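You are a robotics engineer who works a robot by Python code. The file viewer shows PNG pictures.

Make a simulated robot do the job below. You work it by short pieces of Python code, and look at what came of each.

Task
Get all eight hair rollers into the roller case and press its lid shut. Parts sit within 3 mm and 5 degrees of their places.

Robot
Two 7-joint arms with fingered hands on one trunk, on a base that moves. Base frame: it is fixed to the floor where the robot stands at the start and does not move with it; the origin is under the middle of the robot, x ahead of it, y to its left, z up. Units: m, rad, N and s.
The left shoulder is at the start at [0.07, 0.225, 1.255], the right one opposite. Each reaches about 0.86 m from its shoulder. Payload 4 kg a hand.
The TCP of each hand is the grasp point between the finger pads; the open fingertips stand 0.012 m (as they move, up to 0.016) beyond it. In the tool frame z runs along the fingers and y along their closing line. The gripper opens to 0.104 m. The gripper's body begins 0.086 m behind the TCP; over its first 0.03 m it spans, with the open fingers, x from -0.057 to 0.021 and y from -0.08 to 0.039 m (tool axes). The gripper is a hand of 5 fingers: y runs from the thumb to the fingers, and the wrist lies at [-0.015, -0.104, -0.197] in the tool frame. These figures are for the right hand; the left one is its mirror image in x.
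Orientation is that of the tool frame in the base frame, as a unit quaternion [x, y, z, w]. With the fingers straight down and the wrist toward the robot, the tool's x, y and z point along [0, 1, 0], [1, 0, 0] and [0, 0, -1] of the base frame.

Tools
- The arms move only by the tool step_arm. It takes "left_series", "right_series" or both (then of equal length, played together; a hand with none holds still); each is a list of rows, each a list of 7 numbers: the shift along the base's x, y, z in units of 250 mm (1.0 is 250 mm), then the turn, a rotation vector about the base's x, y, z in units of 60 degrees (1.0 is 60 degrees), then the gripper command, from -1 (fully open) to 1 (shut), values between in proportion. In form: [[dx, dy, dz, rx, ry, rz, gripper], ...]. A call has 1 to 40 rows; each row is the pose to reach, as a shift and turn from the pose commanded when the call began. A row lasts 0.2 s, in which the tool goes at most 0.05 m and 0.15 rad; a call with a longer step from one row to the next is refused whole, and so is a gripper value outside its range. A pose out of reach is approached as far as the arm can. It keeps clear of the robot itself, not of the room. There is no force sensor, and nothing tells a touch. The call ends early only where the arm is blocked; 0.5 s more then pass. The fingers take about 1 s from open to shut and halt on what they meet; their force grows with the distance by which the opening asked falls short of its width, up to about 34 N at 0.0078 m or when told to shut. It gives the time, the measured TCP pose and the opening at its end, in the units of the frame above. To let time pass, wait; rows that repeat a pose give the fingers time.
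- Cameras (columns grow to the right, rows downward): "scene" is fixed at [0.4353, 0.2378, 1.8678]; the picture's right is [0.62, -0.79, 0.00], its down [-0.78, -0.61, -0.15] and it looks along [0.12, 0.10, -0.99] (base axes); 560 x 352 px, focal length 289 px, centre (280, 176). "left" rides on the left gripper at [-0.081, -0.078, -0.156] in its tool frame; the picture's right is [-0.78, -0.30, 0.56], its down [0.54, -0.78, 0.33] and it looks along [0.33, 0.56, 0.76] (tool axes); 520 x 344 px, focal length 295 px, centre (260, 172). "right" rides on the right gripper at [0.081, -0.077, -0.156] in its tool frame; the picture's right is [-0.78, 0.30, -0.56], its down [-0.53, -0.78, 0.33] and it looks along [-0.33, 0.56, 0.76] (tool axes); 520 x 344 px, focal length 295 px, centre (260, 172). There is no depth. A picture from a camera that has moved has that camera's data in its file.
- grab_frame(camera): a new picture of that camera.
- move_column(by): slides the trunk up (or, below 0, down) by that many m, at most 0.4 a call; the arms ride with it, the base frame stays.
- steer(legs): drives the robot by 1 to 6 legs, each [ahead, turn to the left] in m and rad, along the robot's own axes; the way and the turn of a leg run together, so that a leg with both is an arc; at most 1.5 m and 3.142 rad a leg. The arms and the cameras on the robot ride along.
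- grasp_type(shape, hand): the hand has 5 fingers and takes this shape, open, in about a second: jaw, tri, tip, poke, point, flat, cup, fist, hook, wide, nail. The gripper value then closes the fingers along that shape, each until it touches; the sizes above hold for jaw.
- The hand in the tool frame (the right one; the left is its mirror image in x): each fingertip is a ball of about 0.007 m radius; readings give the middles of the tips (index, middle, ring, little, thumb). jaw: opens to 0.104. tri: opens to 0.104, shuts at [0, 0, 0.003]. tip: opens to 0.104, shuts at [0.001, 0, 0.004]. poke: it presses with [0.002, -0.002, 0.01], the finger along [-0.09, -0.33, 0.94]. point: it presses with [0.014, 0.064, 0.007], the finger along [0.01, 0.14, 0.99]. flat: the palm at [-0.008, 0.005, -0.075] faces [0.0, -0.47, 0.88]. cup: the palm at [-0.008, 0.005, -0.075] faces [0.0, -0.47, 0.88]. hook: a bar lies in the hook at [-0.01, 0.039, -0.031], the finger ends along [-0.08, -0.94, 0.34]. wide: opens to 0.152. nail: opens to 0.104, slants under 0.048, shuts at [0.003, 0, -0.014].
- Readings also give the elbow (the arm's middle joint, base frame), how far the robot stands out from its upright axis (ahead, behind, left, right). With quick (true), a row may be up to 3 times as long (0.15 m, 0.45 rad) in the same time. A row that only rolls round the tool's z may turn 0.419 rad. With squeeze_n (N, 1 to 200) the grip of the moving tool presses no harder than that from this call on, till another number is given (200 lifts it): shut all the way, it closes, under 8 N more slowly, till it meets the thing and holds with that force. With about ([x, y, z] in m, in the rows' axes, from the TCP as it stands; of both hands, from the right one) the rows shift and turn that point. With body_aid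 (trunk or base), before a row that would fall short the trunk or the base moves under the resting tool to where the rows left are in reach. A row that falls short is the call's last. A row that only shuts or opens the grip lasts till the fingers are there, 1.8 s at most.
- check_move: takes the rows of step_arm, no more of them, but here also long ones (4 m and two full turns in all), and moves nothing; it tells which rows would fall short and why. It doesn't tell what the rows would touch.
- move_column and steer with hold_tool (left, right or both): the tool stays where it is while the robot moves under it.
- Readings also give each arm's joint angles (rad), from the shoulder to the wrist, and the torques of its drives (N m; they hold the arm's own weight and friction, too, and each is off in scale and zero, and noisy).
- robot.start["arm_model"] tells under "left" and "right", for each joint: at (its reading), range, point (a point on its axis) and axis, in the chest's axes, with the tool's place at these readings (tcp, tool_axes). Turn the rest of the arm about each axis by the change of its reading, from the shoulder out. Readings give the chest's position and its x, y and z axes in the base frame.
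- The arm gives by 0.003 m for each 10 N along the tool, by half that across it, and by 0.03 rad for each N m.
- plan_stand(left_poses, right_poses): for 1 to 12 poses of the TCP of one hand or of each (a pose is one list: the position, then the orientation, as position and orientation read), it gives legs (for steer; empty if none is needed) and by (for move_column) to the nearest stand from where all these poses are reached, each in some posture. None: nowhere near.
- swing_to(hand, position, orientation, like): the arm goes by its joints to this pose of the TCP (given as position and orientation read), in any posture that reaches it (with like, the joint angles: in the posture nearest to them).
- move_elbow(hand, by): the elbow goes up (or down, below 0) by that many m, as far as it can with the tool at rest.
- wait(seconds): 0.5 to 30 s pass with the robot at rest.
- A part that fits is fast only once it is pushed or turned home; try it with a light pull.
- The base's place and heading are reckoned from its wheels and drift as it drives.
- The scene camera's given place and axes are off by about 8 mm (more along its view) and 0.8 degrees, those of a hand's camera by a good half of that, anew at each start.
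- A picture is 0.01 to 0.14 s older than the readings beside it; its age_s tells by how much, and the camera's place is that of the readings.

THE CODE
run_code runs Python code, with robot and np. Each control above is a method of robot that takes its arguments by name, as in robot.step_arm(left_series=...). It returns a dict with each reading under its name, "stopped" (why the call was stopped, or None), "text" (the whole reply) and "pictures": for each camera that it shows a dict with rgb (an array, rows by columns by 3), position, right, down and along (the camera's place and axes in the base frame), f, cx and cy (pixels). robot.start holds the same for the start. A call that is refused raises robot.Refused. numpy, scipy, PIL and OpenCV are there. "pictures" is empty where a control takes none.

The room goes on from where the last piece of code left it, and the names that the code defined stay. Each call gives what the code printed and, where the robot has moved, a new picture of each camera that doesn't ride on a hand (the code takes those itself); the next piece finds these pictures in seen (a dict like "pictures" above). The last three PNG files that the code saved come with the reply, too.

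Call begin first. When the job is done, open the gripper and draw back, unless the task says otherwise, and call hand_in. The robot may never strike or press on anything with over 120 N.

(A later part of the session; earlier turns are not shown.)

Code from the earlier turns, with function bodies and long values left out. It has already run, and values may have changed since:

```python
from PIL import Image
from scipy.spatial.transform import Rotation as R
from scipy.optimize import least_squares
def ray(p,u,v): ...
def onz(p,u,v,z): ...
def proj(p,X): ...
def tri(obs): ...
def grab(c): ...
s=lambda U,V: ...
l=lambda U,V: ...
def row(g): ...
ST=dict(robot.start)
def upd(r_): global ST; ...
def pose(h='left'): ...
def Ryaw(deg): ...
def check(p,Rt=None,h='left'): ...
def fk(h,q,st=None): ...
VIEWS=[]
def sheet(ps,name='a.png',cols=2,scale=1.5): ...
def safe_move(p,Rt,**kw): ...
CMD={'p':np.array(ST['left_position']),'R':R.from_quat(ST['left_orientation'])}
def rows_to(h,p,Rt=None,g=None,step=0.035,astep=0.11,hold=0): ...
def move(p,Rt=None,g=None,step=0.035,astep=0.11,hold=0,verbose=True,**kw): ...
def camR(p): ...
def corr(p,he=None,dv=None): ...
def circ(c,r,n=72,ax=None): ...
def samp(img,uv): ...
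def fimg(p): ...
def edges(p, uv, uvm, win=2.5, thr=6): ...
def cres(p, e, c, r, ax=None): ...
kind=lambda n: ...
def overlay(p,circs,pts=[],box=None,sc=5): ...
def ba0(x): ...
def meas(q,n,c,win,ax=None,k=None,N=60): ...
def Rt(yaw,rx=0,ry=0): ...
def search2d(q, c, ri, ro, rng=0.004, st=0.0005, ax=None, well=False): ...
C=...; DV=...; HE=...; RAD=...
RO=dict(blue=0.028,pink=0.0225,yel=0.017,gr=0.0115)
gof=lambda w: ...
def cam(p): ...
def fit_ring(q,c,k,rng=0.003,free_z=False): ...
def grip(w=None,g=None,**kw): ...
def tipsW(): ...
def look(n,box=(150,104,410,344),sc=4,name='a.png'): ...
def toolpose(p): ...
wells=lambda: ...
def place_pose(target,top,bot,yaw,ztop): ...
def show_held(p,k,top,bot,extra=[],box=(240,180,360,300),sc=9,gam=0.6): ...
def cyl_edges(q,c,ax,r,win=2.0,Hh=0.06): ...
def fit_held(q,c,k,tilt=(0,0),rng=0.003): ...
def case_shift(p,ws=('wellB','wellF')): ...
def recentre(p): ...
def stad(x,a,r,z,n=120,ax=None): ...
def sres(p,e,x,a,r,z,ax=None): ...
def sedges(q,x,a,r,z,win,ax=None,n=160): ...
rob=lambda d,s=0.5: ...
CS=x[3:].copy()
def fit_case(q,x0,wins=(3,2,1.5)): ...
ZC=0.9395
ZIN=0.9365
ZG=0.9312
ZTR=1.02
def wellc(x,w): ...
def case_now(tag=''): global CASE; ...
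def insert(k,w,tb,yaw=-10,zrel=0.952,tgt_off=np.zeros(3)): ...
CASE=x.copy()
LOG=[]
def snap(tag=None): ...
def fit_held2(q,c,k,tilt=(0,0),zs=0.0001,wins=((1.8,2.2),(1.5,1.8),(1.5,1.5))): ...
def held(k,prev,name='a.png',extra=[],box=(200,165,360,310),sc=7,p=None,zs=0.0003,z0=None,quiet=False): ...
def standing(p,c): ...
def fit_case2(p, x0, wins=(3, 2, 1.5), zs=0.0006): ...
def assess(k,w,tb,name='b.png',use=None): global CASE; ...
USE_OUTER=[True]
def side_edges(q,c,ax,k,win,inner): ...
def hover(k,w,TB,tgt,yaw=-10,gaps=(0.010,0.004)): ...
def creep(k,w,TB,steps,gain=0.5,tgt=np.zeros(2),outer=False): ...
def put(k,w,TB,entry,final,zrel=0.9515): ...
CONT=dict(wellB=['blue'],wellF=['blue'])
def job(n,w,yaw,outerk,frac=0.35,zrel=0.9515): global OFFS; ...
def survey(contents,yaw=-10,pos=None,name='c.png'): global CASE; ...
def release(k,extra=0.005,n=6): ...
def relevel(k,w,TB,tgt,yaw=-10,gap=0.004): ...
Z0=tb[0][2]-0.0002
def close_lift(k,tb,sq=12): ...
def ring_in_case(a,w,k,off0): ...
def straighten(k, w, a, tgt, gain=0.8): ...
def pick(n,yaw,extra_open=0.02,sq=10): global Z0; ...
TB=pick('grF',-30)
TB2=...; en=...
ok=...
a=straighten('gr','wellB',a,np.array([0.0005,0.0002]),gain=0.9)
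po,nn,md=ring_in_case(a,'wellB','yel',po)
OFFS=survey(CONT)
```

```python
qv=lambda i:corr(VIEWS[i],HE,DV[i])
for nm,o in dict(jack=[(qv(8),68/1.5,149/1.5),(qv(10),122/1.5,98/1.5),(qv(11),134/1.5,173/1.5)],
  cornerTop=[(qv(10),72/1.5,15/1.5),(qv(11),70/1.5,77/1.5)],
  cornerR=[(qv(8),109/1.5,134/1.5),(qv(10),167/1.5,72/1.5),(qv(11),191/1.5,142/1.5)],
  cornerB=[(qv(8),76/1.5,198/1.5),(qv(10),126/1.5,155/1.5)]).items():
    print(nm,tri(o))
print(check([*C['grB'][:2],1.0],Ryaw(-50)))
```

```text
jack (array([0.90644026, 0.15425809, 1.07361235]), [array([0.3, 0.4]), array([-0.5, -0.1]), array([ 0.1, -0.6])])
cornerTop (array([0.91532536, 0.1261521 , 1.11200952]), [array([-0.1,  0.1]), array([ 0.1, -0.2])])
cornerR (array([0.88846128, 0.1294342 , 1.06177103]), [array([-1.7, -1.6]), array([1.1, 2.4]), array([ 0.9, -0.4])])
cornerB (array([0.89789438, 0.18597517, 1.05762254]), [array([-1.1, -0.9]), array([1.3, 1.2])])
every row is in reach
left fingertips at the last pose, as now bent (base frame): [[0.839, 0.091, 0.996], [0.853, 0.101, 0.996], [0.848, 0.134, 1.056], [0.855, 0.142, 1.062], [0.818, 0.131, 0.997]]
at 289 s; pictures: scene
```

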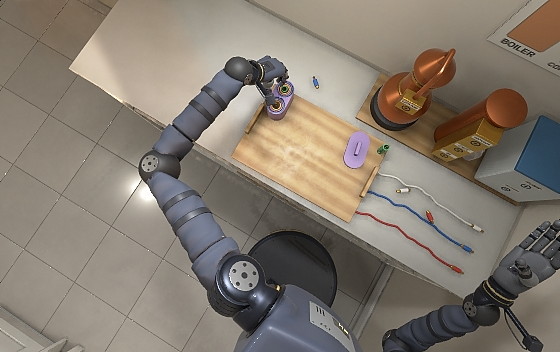

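```python
n='grB';yaw=3
safe_move([0.75,0.113,1.0],Ryaw(yaw),g=gof(0.041),hold=0);print(ST['left_joint angles'],ST['left_elbow'])
print(check([*C[n][:2],0.931],Ryaw(yaw)))
safe_move([0.79,0.113,0.955],Ryaw(yaw),step=0.015,hold=1)
p=snap();q=cam(p)
box_=np.array([[0.888,0.129,1.062],[0.898,0.186,1.058],[0.915,0.126,1.112]])
Image.fromarray(overlay(q,[circ(C[n],r) for r in RAD['gr']]+[box_],box=(0,0,520,344),sc=2.5)).save('a.png')
S1=grab('scene');Image.fromarray(S1['rgb']).crop((320,70,460,190)).resize((1120,960),Image.BICUBIC).save('b.png')
```

```text
at [0.7513 0.1134 0.9987] err [ 1.3  0.4 -1.3] ang [-0.    0.16  0.16] open 0.0381 t 291.9
[1.054, 0.571, -1.091, 1.895, 0.607, -1.602, 1.117] [0.5102, 0.39, 1.1149]
every row is in reach
left fingertips at the last pose, as now bent (base frame): [[0.861, 0.106, 0.927], [0.86, 0.123, 0.927], [0.825, 0.138, 0.987], [0.823, 0.149, 0.993], [0.805, 0.112, 0.928]]
at [0.7907 0.1136 0.9554] err [0.7 0.6 0.4] ang [-0.08  0.08  0.08] open 0.0381 t 293.4
at 293 s; pictures: scene, a.png, b.png
```

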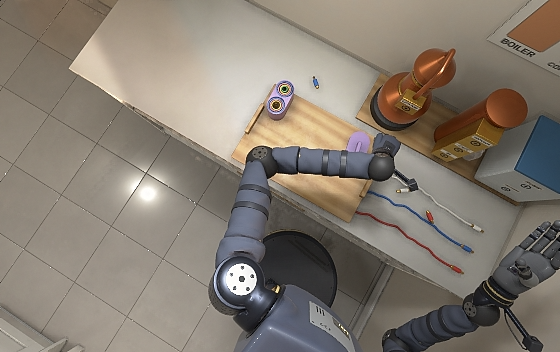

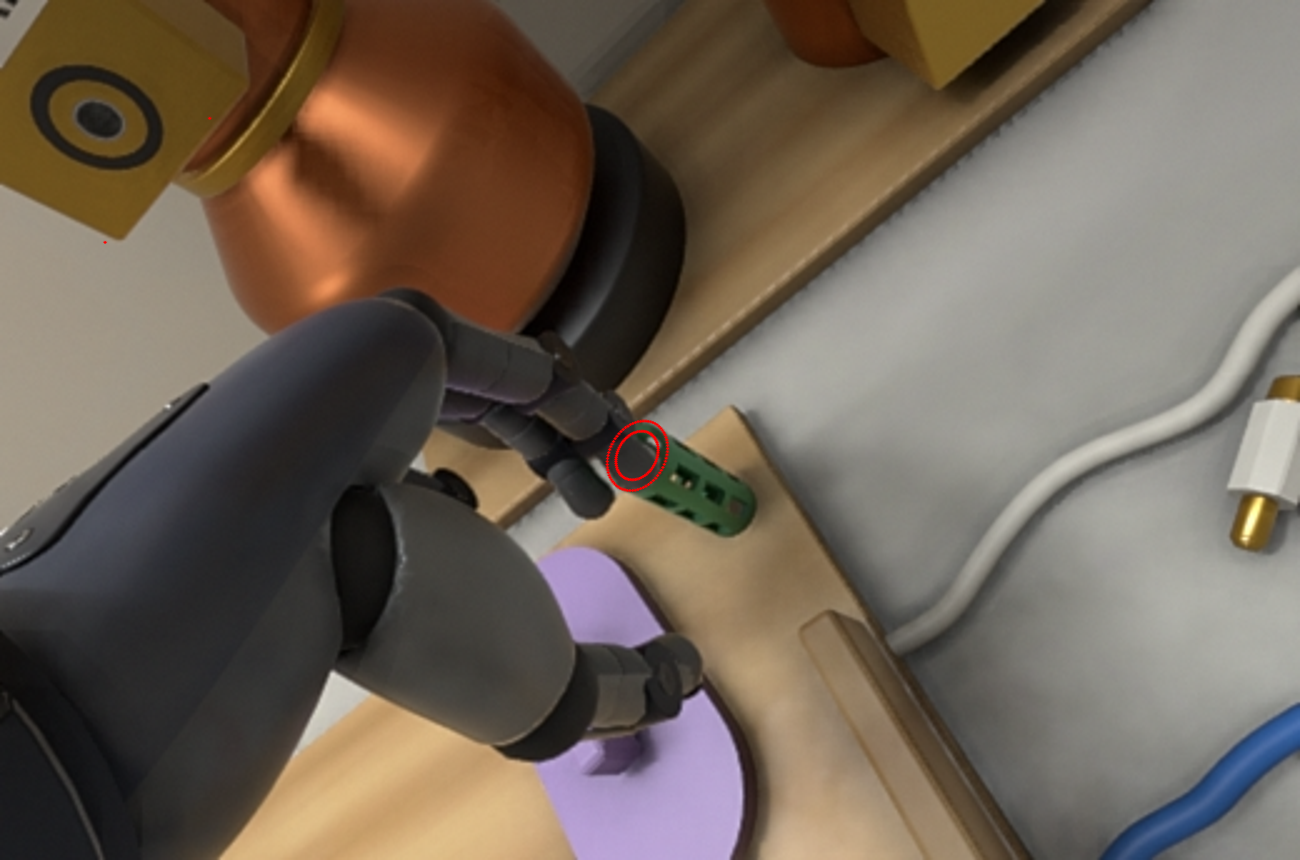

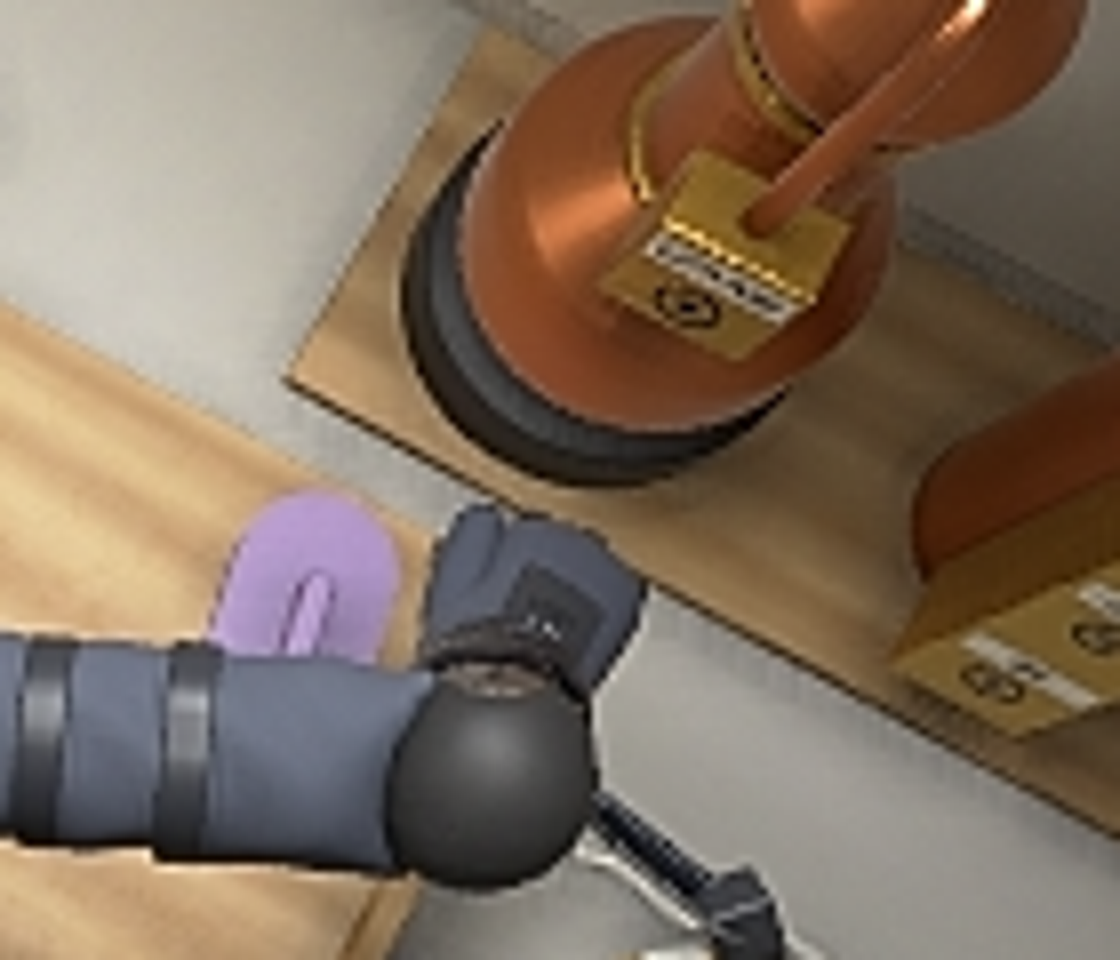

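```python
k='gr';USE_OUTER[0]=True
move([*C[n][:2],0.955],Ryaw(yaw),step=0.012,hold=1)
p=snap();q=cam(p)
c,ax,info,ee=fit_held2(q,C[n],k);print(n,np.round((c-C[n])*1000,1),np.round(np.degrees(ax.as_rotvec()),1),info)
Image.fromarray(overlay(q,[circ(c,r) for r in RAD[k]]+[tipsW()],box=(190,144,370,324),sc=6)).save('b.png')
assert np.linalg.norm(c-C[n])<0.002 and ax.magnitude()<0.03
c=(c*2+C[n])/3;Pxy=c-Ryaw(yaw).apply([0.0002,-0.0003,0])
move([*Pxy[:2],ZG],Ryaw(yaw),step=0.01,hold=1,verbose=False)
p=snap();tb0=standing(p,c);Z0=tb0[0][2]-0.0002
_,*tb=held(k,tb0,p=p,name='a.png',z0=Z0)
assert np.linalg.norm(tb[0]-tb0[0])<0.002 and np.linalg.norm(tb[1]-tb0[1])<0.0025
grip(g=1.0,squeeze_n=10)
_,*tb=held(k,tb,name=None,z0=Z0)
move([*Pxy[:2],ZG+0.022],Ryaw(yaw),step=0.008,verbose=False)
_,*tb=held(k,tb,name=None,z0=Z0)
move([0.79,0.113,0.975],Ryaw(yaw),step=0.015,verbose=False)
move([0.75,0.125,ZTR],Ryaw(yaw),step=0.02,hold=1)
_,*TB=held(k,tb,name='a.png',z0=Z0)
```

```text
at [0.8329 0.1127 0.9557] err [ 0.7 -0.4  0.7] ang [-0.08  0.08  0.08] open 0.0381 t 294.7
grB [-0.8 -0.3 -0. ] [-0.1 -0.   0. ] [(83, 0.1), (84, -0.24), (70, -0.04), (0, None)]
held top [-0.1 -0.8 -1.9] bot [-0.2 -0.6 59.1] tilt [-0.2 -0. ] [(86, 0.15), (71, -0.2), (70, -0.02), (0, None)]
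open 0.0155 tips [[-0.0094, 0.0161, 0.004], [0.0102, 0.0161, 0.0039], [0.0001, -0.0142, 0.0032]]
held top [ 0.8  0.3 -2. ] bot [ 1.7 -0.2 59. ] tilt [0.7 0.7] [(37, 0.13), (13, 0.32), (71, 0.02), (0, None)]
held top [ 0.8  2.4 -2.1] bot [ 0.1  0.4 58.9] tilt [-0.8  1.9] [(77, 0.21), (58, -0.12), (70, -0.03), (0, None)]
at [0.7505 0.1257 1.0192] err [ 0.5  0.7 -0.8] ang [-0.08 -0.08  0.08] open 0.0153 t 300.7
held top [ 0.8  2.4 -2.1] bot [ 0.3  0.4 58.9] tilt [-0.7  1.9] [(87, 0.16), (65, -0.09), (68, 0.04), (0, None)]
at 301 s; pictures: scene, b.png, a.png
```

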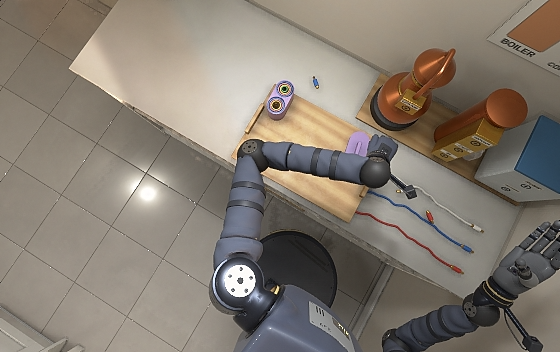

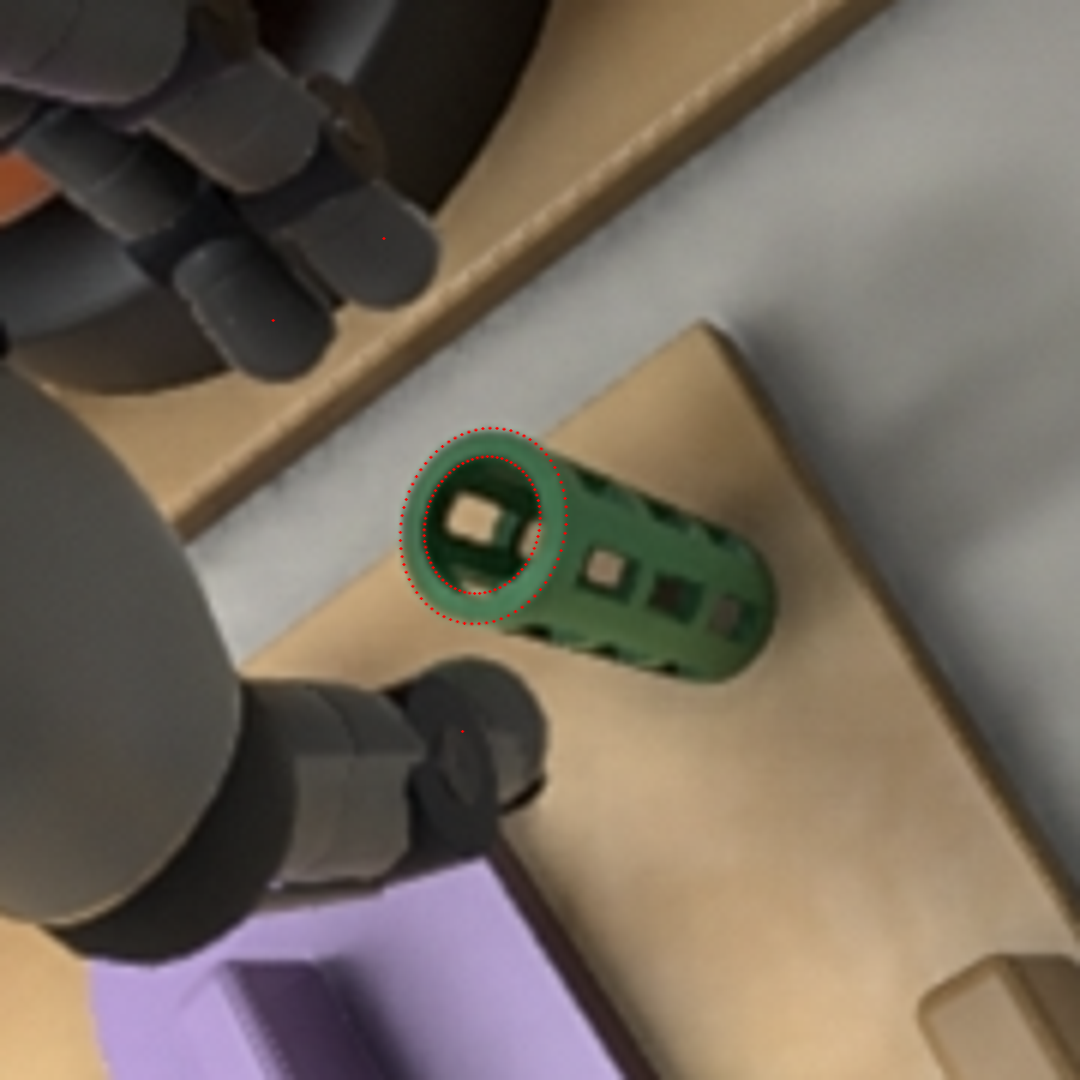

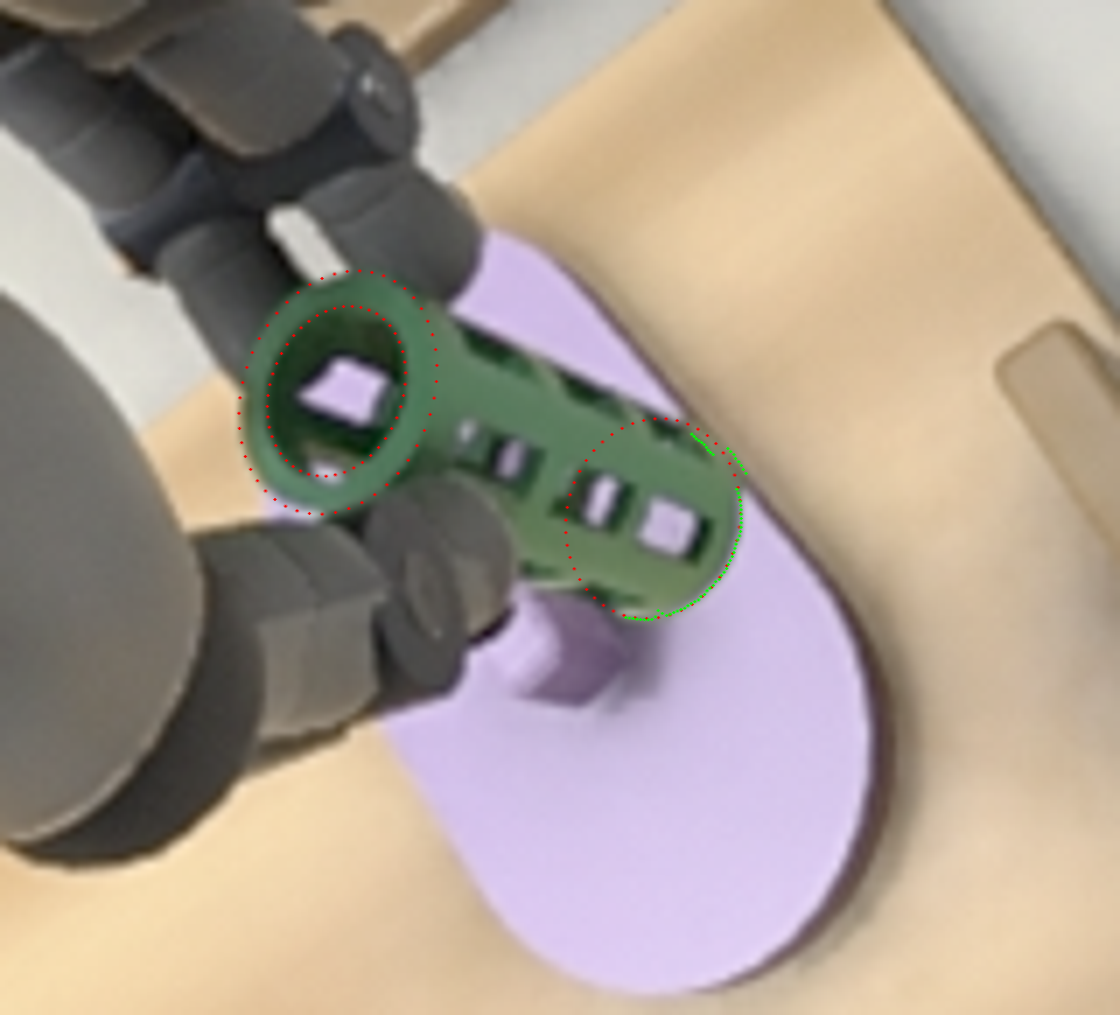

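```python
en=OFFS['wellF','yel'][:2];TB2=hover('gr','wellF',TB,en)
if TB2:
    TB2=relevel('gr','wellF',TB2,en)
    ok=creep('gr','wellF',TB2,[0.004,0.003],tgt=en,outer=True) and creep('gr','wellF',TB2,[0.003,0.004],tgt=en) and creep('gr','wellF',TB2,[(CMD['p'][2]-0.9525)/4]*4,tgt=en*0.3,gain=0.7)
    print(ok)
    if ok:
        release('gr',n=8);case_now('released');CONT['wellF'].append('gr');OFFS=survey(CONT)
```

```text
z1.0198 case [0.  0.2 0.2] dz-0.1 115 0.12 | in hand top [ 0.7  2.3 -2.3] bot [ 0.6 -0.4 58.6] | bottom-well [-0.8  1.1 21.8] top [-0.3  0.4]
z1.0084 case [-0.  -0.  -0.1] dz-0.2 111 0.11 | in hand top [ 0.7  2.3 -2.2] bot [ 0.9 -0.4 58.7] | bottom-well [-0.3  0.9 10.2] top [0.3 0.1]
z1.0024 case [ 0.2 -0.5  0.1] dz-0.5 108 0.1 | in hand top [ 0.8  2.3 -2.2] bot [ 1.1 -0.3 58.8] | bottom-well [-0.2  1.3  4.7] top [0.3 0.4]
z1.0022 case [-0.1  0.6  0.2] dz0.1 110 0.13 | in hand top [ 0.7  2.3 -2.3] bot [ 0.9 -0.3 58.7] | bottom-well [-0.2 -0.   3.8] top [-0.  0.]
z1.0022 case [-0.  0. -0.] dz0.1 110 0.12 | in hand top [ 0.7  2.3 -2.2] bot [ 1.  -0.3 58.7] | bottom-well [-0.1  0.   3.8] top [-0.  0.]
z0.9982 case [ 0.  -0.3 -0.1] dz0.0 113 0.11 | in hand top [ 0.7  2.3 -2.3] bot [ 1.1 -0.3 58.7] | bottom-well [-0.2  0.6  0.1] top [-0.   0.5]
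z0.9952 case [ 0.2  0.3 -0.1] dz0.1 115 0.09 | in hand top [ 0.5  1.6 -2.7] bot [-1.1 -1.6 58.2] | bottom-well [-1.8 -1.6 -2.5] top [-0.8  0. ]
z0.9952 case [-0.  0.  0.] dz0.1 115 0.1 | in hand top [ 0.9  2.1 -2. ] bot [ 1.2  1.3 59. ] | bottom-well [ 1.5  0.1 -3.2] top [-0.2  0.3]
z0.9922 case [ 0.4 -0.5 -0.1] dz-0.1 115 0.1 | in hand top [ 0.9  2.1 -1.9] bot [ 1.4  1.1 59.1] | bottom-well [ 1.   0.8 -6. ] top [-0.5  0.9]
z0.9882 case [ 0.2 -0.4 -0. ] dz0.2 123 0.12 | in hand top [ 0.9  2.1 -2. ] bot [ 1.3  1.1 59. ] | bottom-well [  1.1   0.9 -10.4] top [-0.4  1.1]
z0.9882 case [-0.  0.  0.] dz0.2 124 0.1 | in hand top [ 0.9  2.1 -2. ] bot [ 1.3  1.1 59. ] | bottom-well [  1.1   0.9 -10.4] top [-0.4  1.1]
z0.9793 case [-0.3  0.5 -0.1] dz-0.4 124 0.09 | in hand top [ 0.9  2.1 -1.9] bot [ 1.1  1.3 59.1] | bottom-well [  1.9  -0.4 -18.9] top [ 0.3 -0. ]
z0.9704 case [ 0.6 -0.1  0.1] dz-0.3 120 0.1 | in hand top [ 0.9  2.  -2. ] bot [ 1.3  1.  59. ] | bottom-well [  0.9   0.2 -28. ] top [-0.5  0.3]
z0.9614 case [-1.  -0.3 -0. ] dz0.1 98 0.08 | in hand top [ 0.9  2.  -2.1] bot [ 2.1  0.6 58.9] | bottom-well [  2.1   1.4 -37.2] top [0.9 0.5]
z0.9525 case [ 0.5  0.7 -0. ] dz0.1 89 0.08 | in hand top [ 0.9  2.  -2.1] bot [ 2.2  0.9 58.9] | bottom-well [  1.4   0.3 -45.9] top [-0.2 -0.4]
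True
 released 0.0272 315.4
 case released [ 0.1 -0.  -0. ] 82 0.07
 case [ 0.5  0.2 -0. ] -0.2 152 0.1
wellB blue [0.  1.5] |1.5| 138 0.21
wellB pink [-0.3  1.1] |1.2| 174 0.17
wellB yel [0.1 0.4] |0.4| 180 0.13
wellB gr [0.4 2.5] |2.5| 177 0.16
wellF blue [-0.9  0. ] |0.9| 109 0.11
wellF pink [-0.2  0.1] |0.3| 136 0.18
wellF yel [-0.   0.5] |0.5| 172 0.2
wellF gr [ 0.1 -0.9] |0.9| 178 0.12
at 317 s; pictures: scene, b.png, c.png
```

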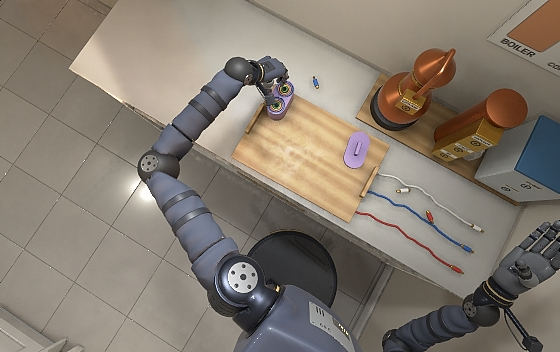

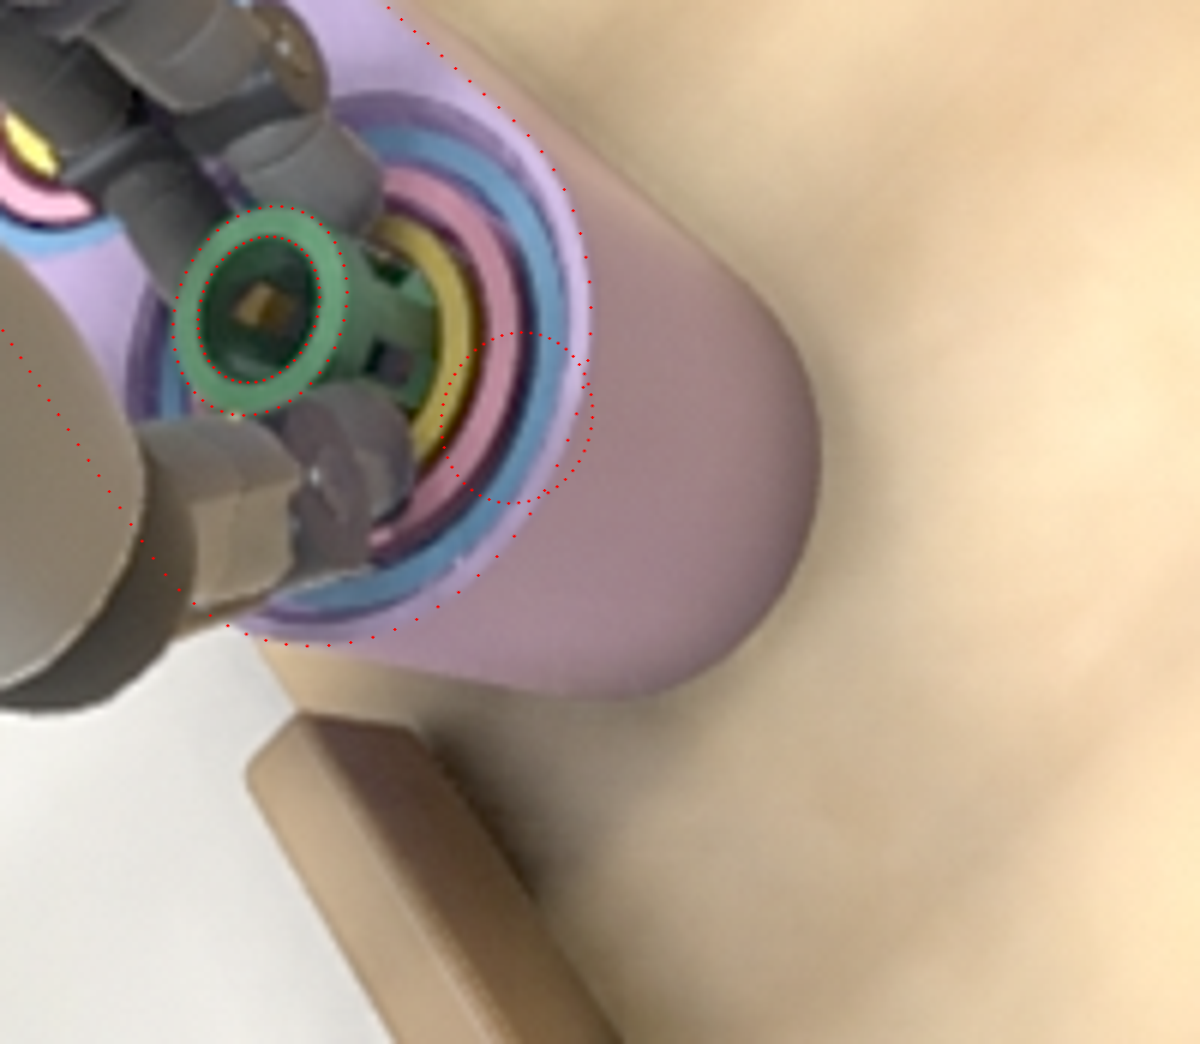

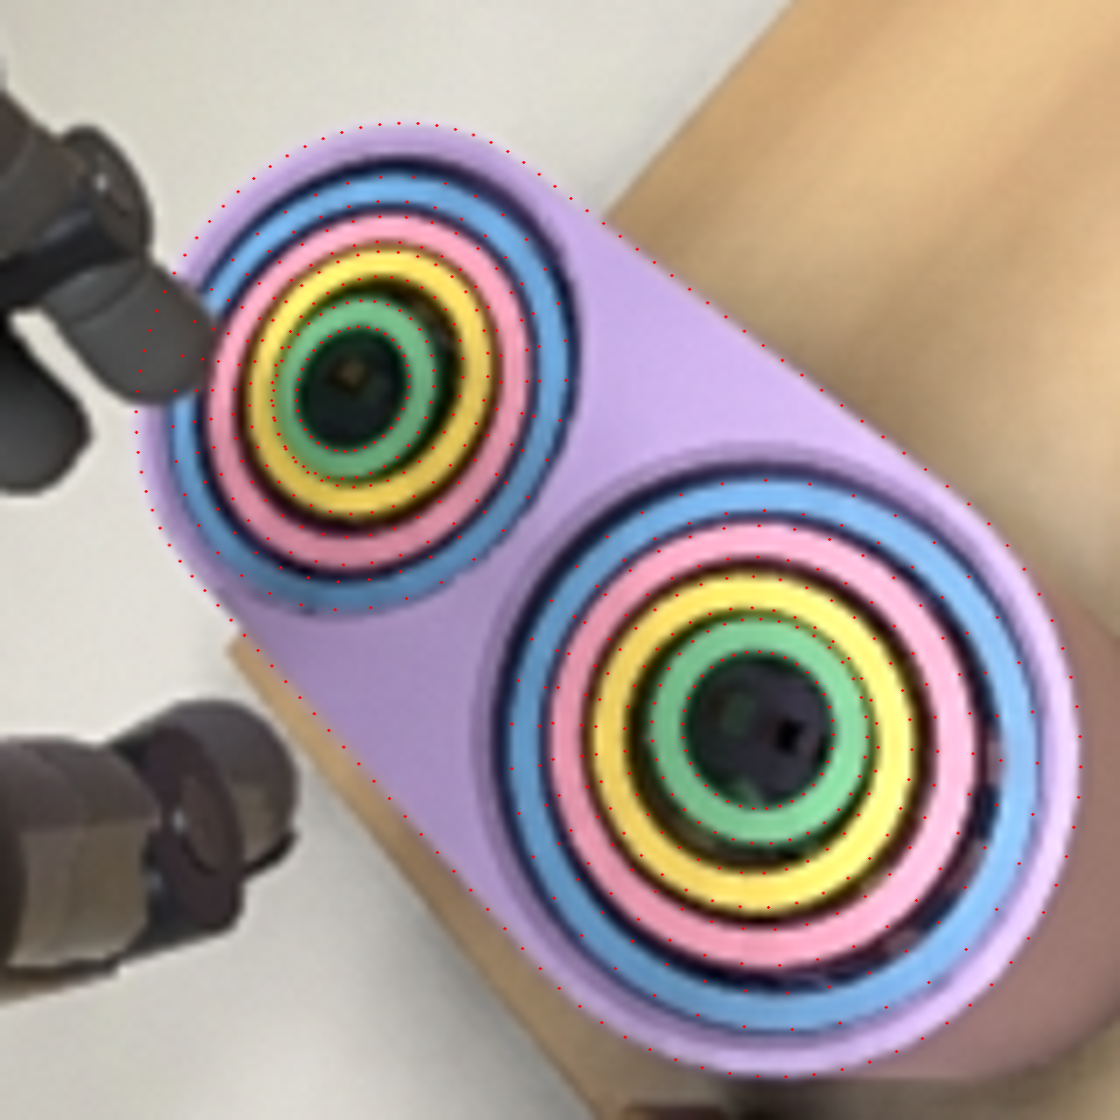

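```python
V2=[LOG[-1]]
for pos,Rr in [([0.775,0.545,1.005],Rt(-10,-18,14)),([0.775,0.56,1.0],Rt(-45)),([0.765,0.50,1.0],Rt(35))]:
    if safe_move(pos,Rr,hold=1): V2.append(snap())
tiles=[];fr=[]
for p in V2:
    x,e,md=fit_case2(p,CASE);fr.append(x);print(np.round((x[:3]-CASE)*[1000,1000,57.3],1),round(x[3]*1000,1),len(e),round(md,2))
    tiles.append(overlay(cam(p),[stad(x[:3],CS[0],CS[1],CS[2]+x[3])]))
sheet(tiles,'a.png',2,2)
for w in CONT:
    for k in CONT[w]:
        y=np.r_[OFFS[w,k][:2],ZIN-ZC]
        for win in (1.5,1.3):
            EE=[(cam(p),wellc(x,w)+[0,0,x[3]]) for p,x in zip(V2,fr)];EE=[(q,W,meas(q,None,W+y,win,k=k,N=90)) for q,W in EE]
            o=least_squares(lambda y:np.concatenate([rob(cres(q,e,W+y,r),0.4) for q,W,ee in EE for e,r in zip(ee,RAD[k]) if len(e)]),y,x_scale=0.001);y=o.x
        print(w,k,np.round(y*1000,1),len(o.fun),round(float(np.median(abs(o.fun))),2))
```

```text
at [0.776  0.5441 1.0051] err [ 1.  -0.9  0.1] ang [-0.03  0.09 -0.12] open 0.0272 t 318.9
at [0.7759 0.5609 1.0005] err [0.9 0.9 0.5] ang [0.06 0.15 0.18] open 0.0272 t 320.9
at [0.7663 0.5006 1.0007] err [1.3 0.6 0.7] ang [-0.36 -0.2  -0.03] open 0.0272 t 323.9
[-0. -0.  0.] -0.2 152 0.1
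[-1.3 -1.1 -0.2] 0.5 160 0.12
[-0.9 -1.2 -0.3] -0.9 160 0.08
[-1.6 -0.7 -0. ] -0.7 120 0.08
wellB blue [-0.2  1.5 -2.7] 596 0.15
wellB pink [-0.5  1.1 -2.6] 664 0.16
wellB yel [-0.1  0.4 -2.8] 720 0.13
wellB gr [ 0.3  2.4 -2.8] 709 0.13
wellF blue [-1.  -0.  -2.6] 611 0.11
wellF pink [-0.3  0.1 -2.6] 668 0.15
wellF yel [-0.1  0.4 -2.6] 713 0.14
wellF gr [-0.  -1.  -2.7] 716 0.13
at 324 s; pictures: scene, a.png
```

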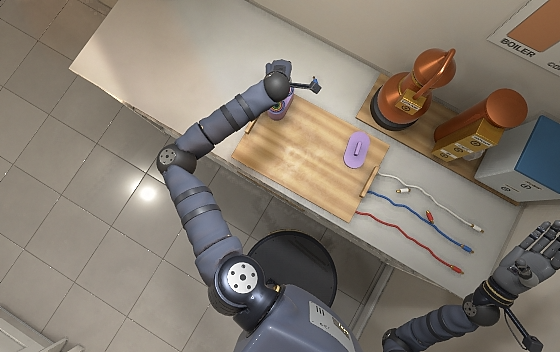

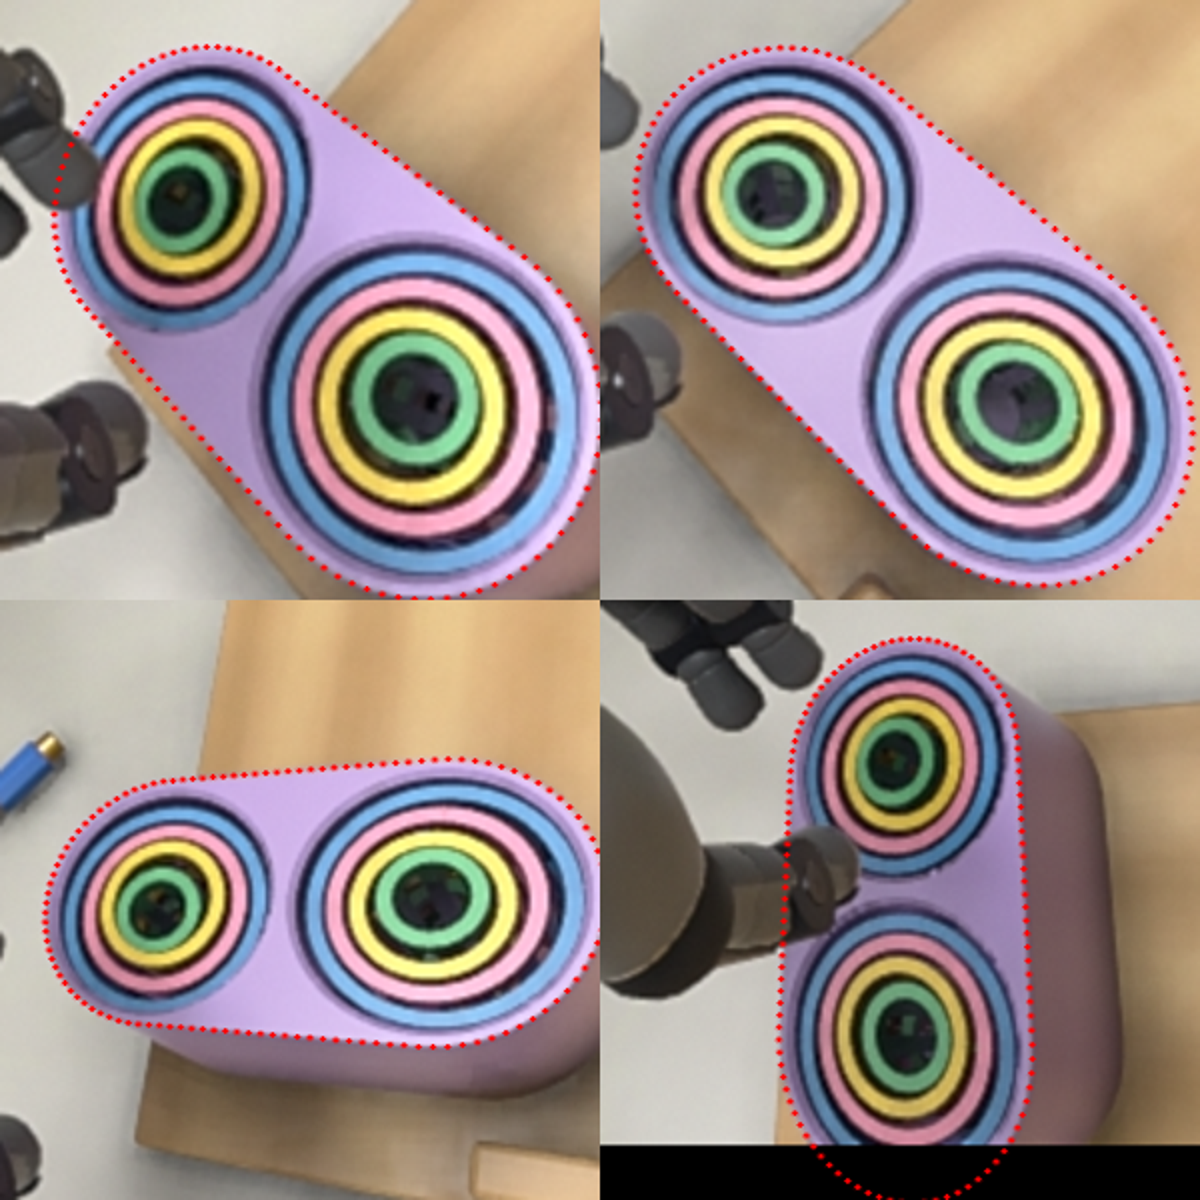

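```python
vi=[4,5,7,10,11,12,13];qs=[qv(i) for i in vi]
c0=onz(qv(11),(1281-780)/1.5,(1394-1032)/1.5,0.882);e1=onz(qv(11),(1180-780)/1.5,(1396-1032)/1.5,0.882);e2=onz(qv(11),(1380-780)/1.5,(1394-1032)/1.5,0.882)
print(c0,e1,e2);d=e1-e2;x=np.array([*((e1+e2)/2)[:2],np.arctan2(d[1],d[0]),0.0325,0.0365,0.882])
for win in (5,3.5,2.5,2,1.5):
    EE=[sedges(q,x[:3],*x[3:],win) for q in qs]
    o=least_squares(lambda x:np.concatenate([rob(sres(q,e,x[:3],*x[3:])) for q,e in zip(qs,EE)]),x,x_scale=[.001,.001,.02,.001,.001,.001]);x=o.x
    print(np.round(x,5),len(o.fun),np.median(abs(o.fun)))
LID=x[:3].copy();LS=x[3:].copy();print(np.degrees(LID[2]),np.degrees(CASE[2]))
def boxpts(x,L,W,z0,z1):
    A=R.from_euler('z',x[2]);P=[]
    for z in (z0,z1):
        for t in np.linspace(-1,1,10): P+=[[t*L/2,W/2,z],[t*L/2,-W/2,z]]
        for t in np.linspace(-1,1,4): P+=[[L/2,t*W/2,z],[-L/2,t*W/2,z]]
    return A.apply(P)+[x[0],x[1],0]
im=[]
for i,box in [(11,(255,185,415,295)),(4,(360,0,520,110)),(12,(350,60,510,170)),(13,(370,75,530,185))]:
    im.append(overlay(qv(i),[stad(LID,*LS),stad(LID,LS[0],LS[1],0.872),boxpts(LID,0.044,0.012,LS[2],LS[2]+0.02)],box=box,sc=5))
sheet(im,'b.png',2,1)
for z in (1.0,0.95): print(check([*CASE[:2],z],Ryaw(np.degrees(CASE[2])-90)).split('\n')[0])
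```

```text
[0.77183319 0.17924096 0.882     ] [0.84400265 0.20409799 0.882     ] [0.71664491 0.16138803 0.882     ]
[0.78126 0.18219 0.33612 0.03227 0.03674 0.88138] 1032 0.1447905612932262
[0.78122 0.18217 0.33636 0.03235 0.03666 0.88148] 1023 0.128760763352295
[0.78121 0.18217 0.33612 0.03236 0.03665 0.88149] 1043 0.12330738381068942
[0.78121 0.18217 0.33613 0.03236 0.03665 0.88149] 1041 0.12331608247010843
[0.78122 0.18217 0.33618 0.03236 0.03665 0.88149] 1042 0.12358347196319591
19.26181418206836 11.588740948835857
every row is in reach
every row is in reach
at 324 s; pictures: scene, b.png
```

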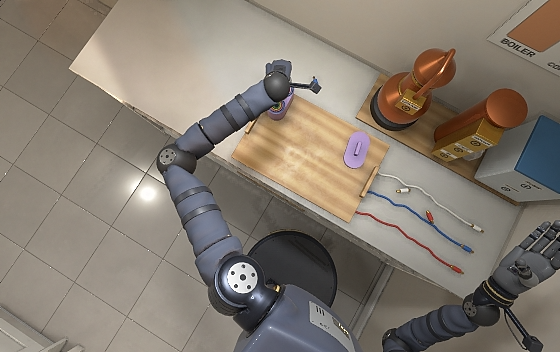

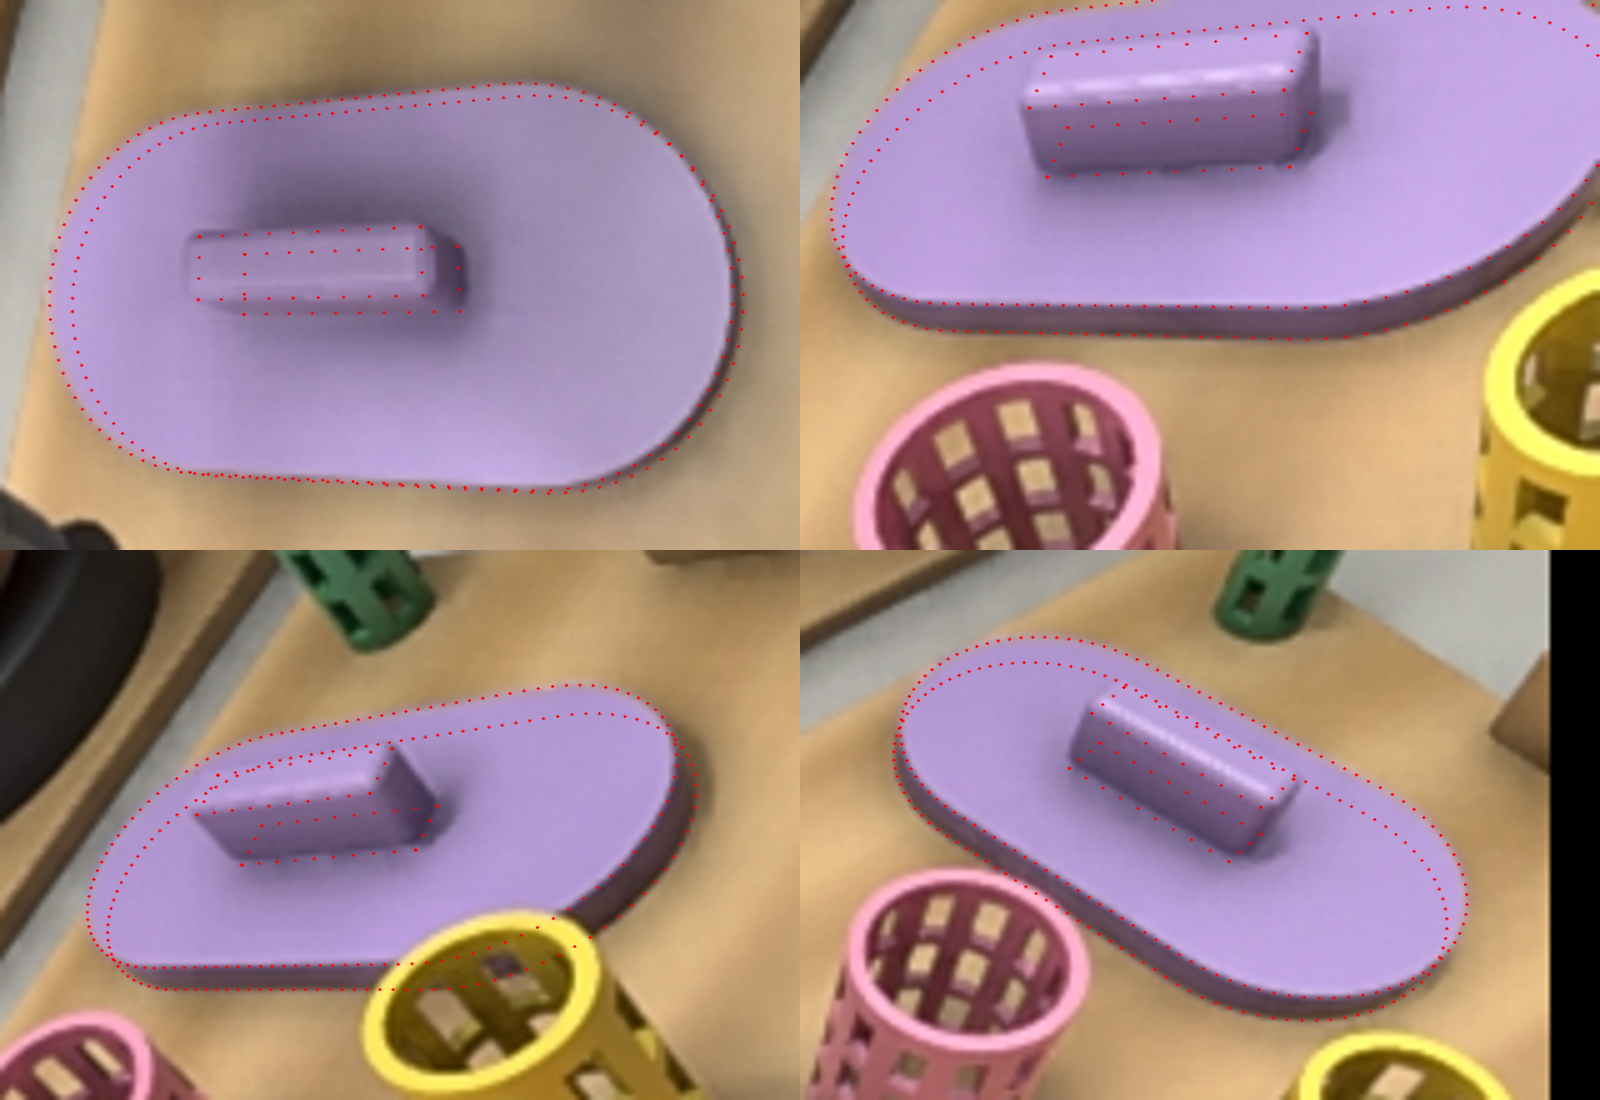

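```python
ycase=np.degrees(CASE[2])-90
safe_move([0.735,0.49,1.01],Ryaw(-40))
for z in (1.0,0.975):
    safe_move([*CASE[:2],z],Ryaw(ycase),hold=1);print(ST['left_joint angles'],ST['left_elbow'],ST['chest position'])
    p=snap();x,e,md=fit_case2(p,CASE);print(np.round((x[:3]-CASE)*[1000,1000,57.3],1),round(x[3]*1000,1),len(e),round(md,2),p.get('d'))
Image.fromarray(overlay(cam(p),[stad(x[:3],CS[0],CS[1],CS[2]+x[3]),stad(x[:3],CS[0],CS[1],0.872+x[3])],box=(170,114,430,344),sc=5)).save('a.png')
```

```text
at [0.7353 0.4897 1.0105] err [ 0.3 -0.3  0.5] ang [ 0.3  -0.11 -0.2 ] open 0.0272 t 326.6
at [0.7465 0.502  1.0001] err [0.3 0.2 0.1] ang [ 0.1   0.13 -0.11] open 0.0272 t 328.6
[1.211, 0.925, -0.876, 0.656, 1.763, -1.723, -1.658] [0.4572, 0.4806, 1.1847] [0.1879, 0.0004, 1.2467]
[-0.2 -0.8 -0.1] -0.3 115 0.08 [0.00138517 0.00065924 0.00012668]
at [0.7465 0.5026 0.9756] err [0.3 0.8 0.6] ang [0.1  0.13 0.  ] open 0.0272 t 329.3
[1.168, 0.913, -0.867, 0.637, 1.763, -1.689, -1.691] [0.4595, 0.4803, 1.1769] [0.1879, 0.0003, 1.2467]
[ 0.7 -0.8 -0. ] -0.8 102 0.11 [ 0.00150323 -0.000421   -0.00029646]
at 329 s; pictures: scene, a.png
```

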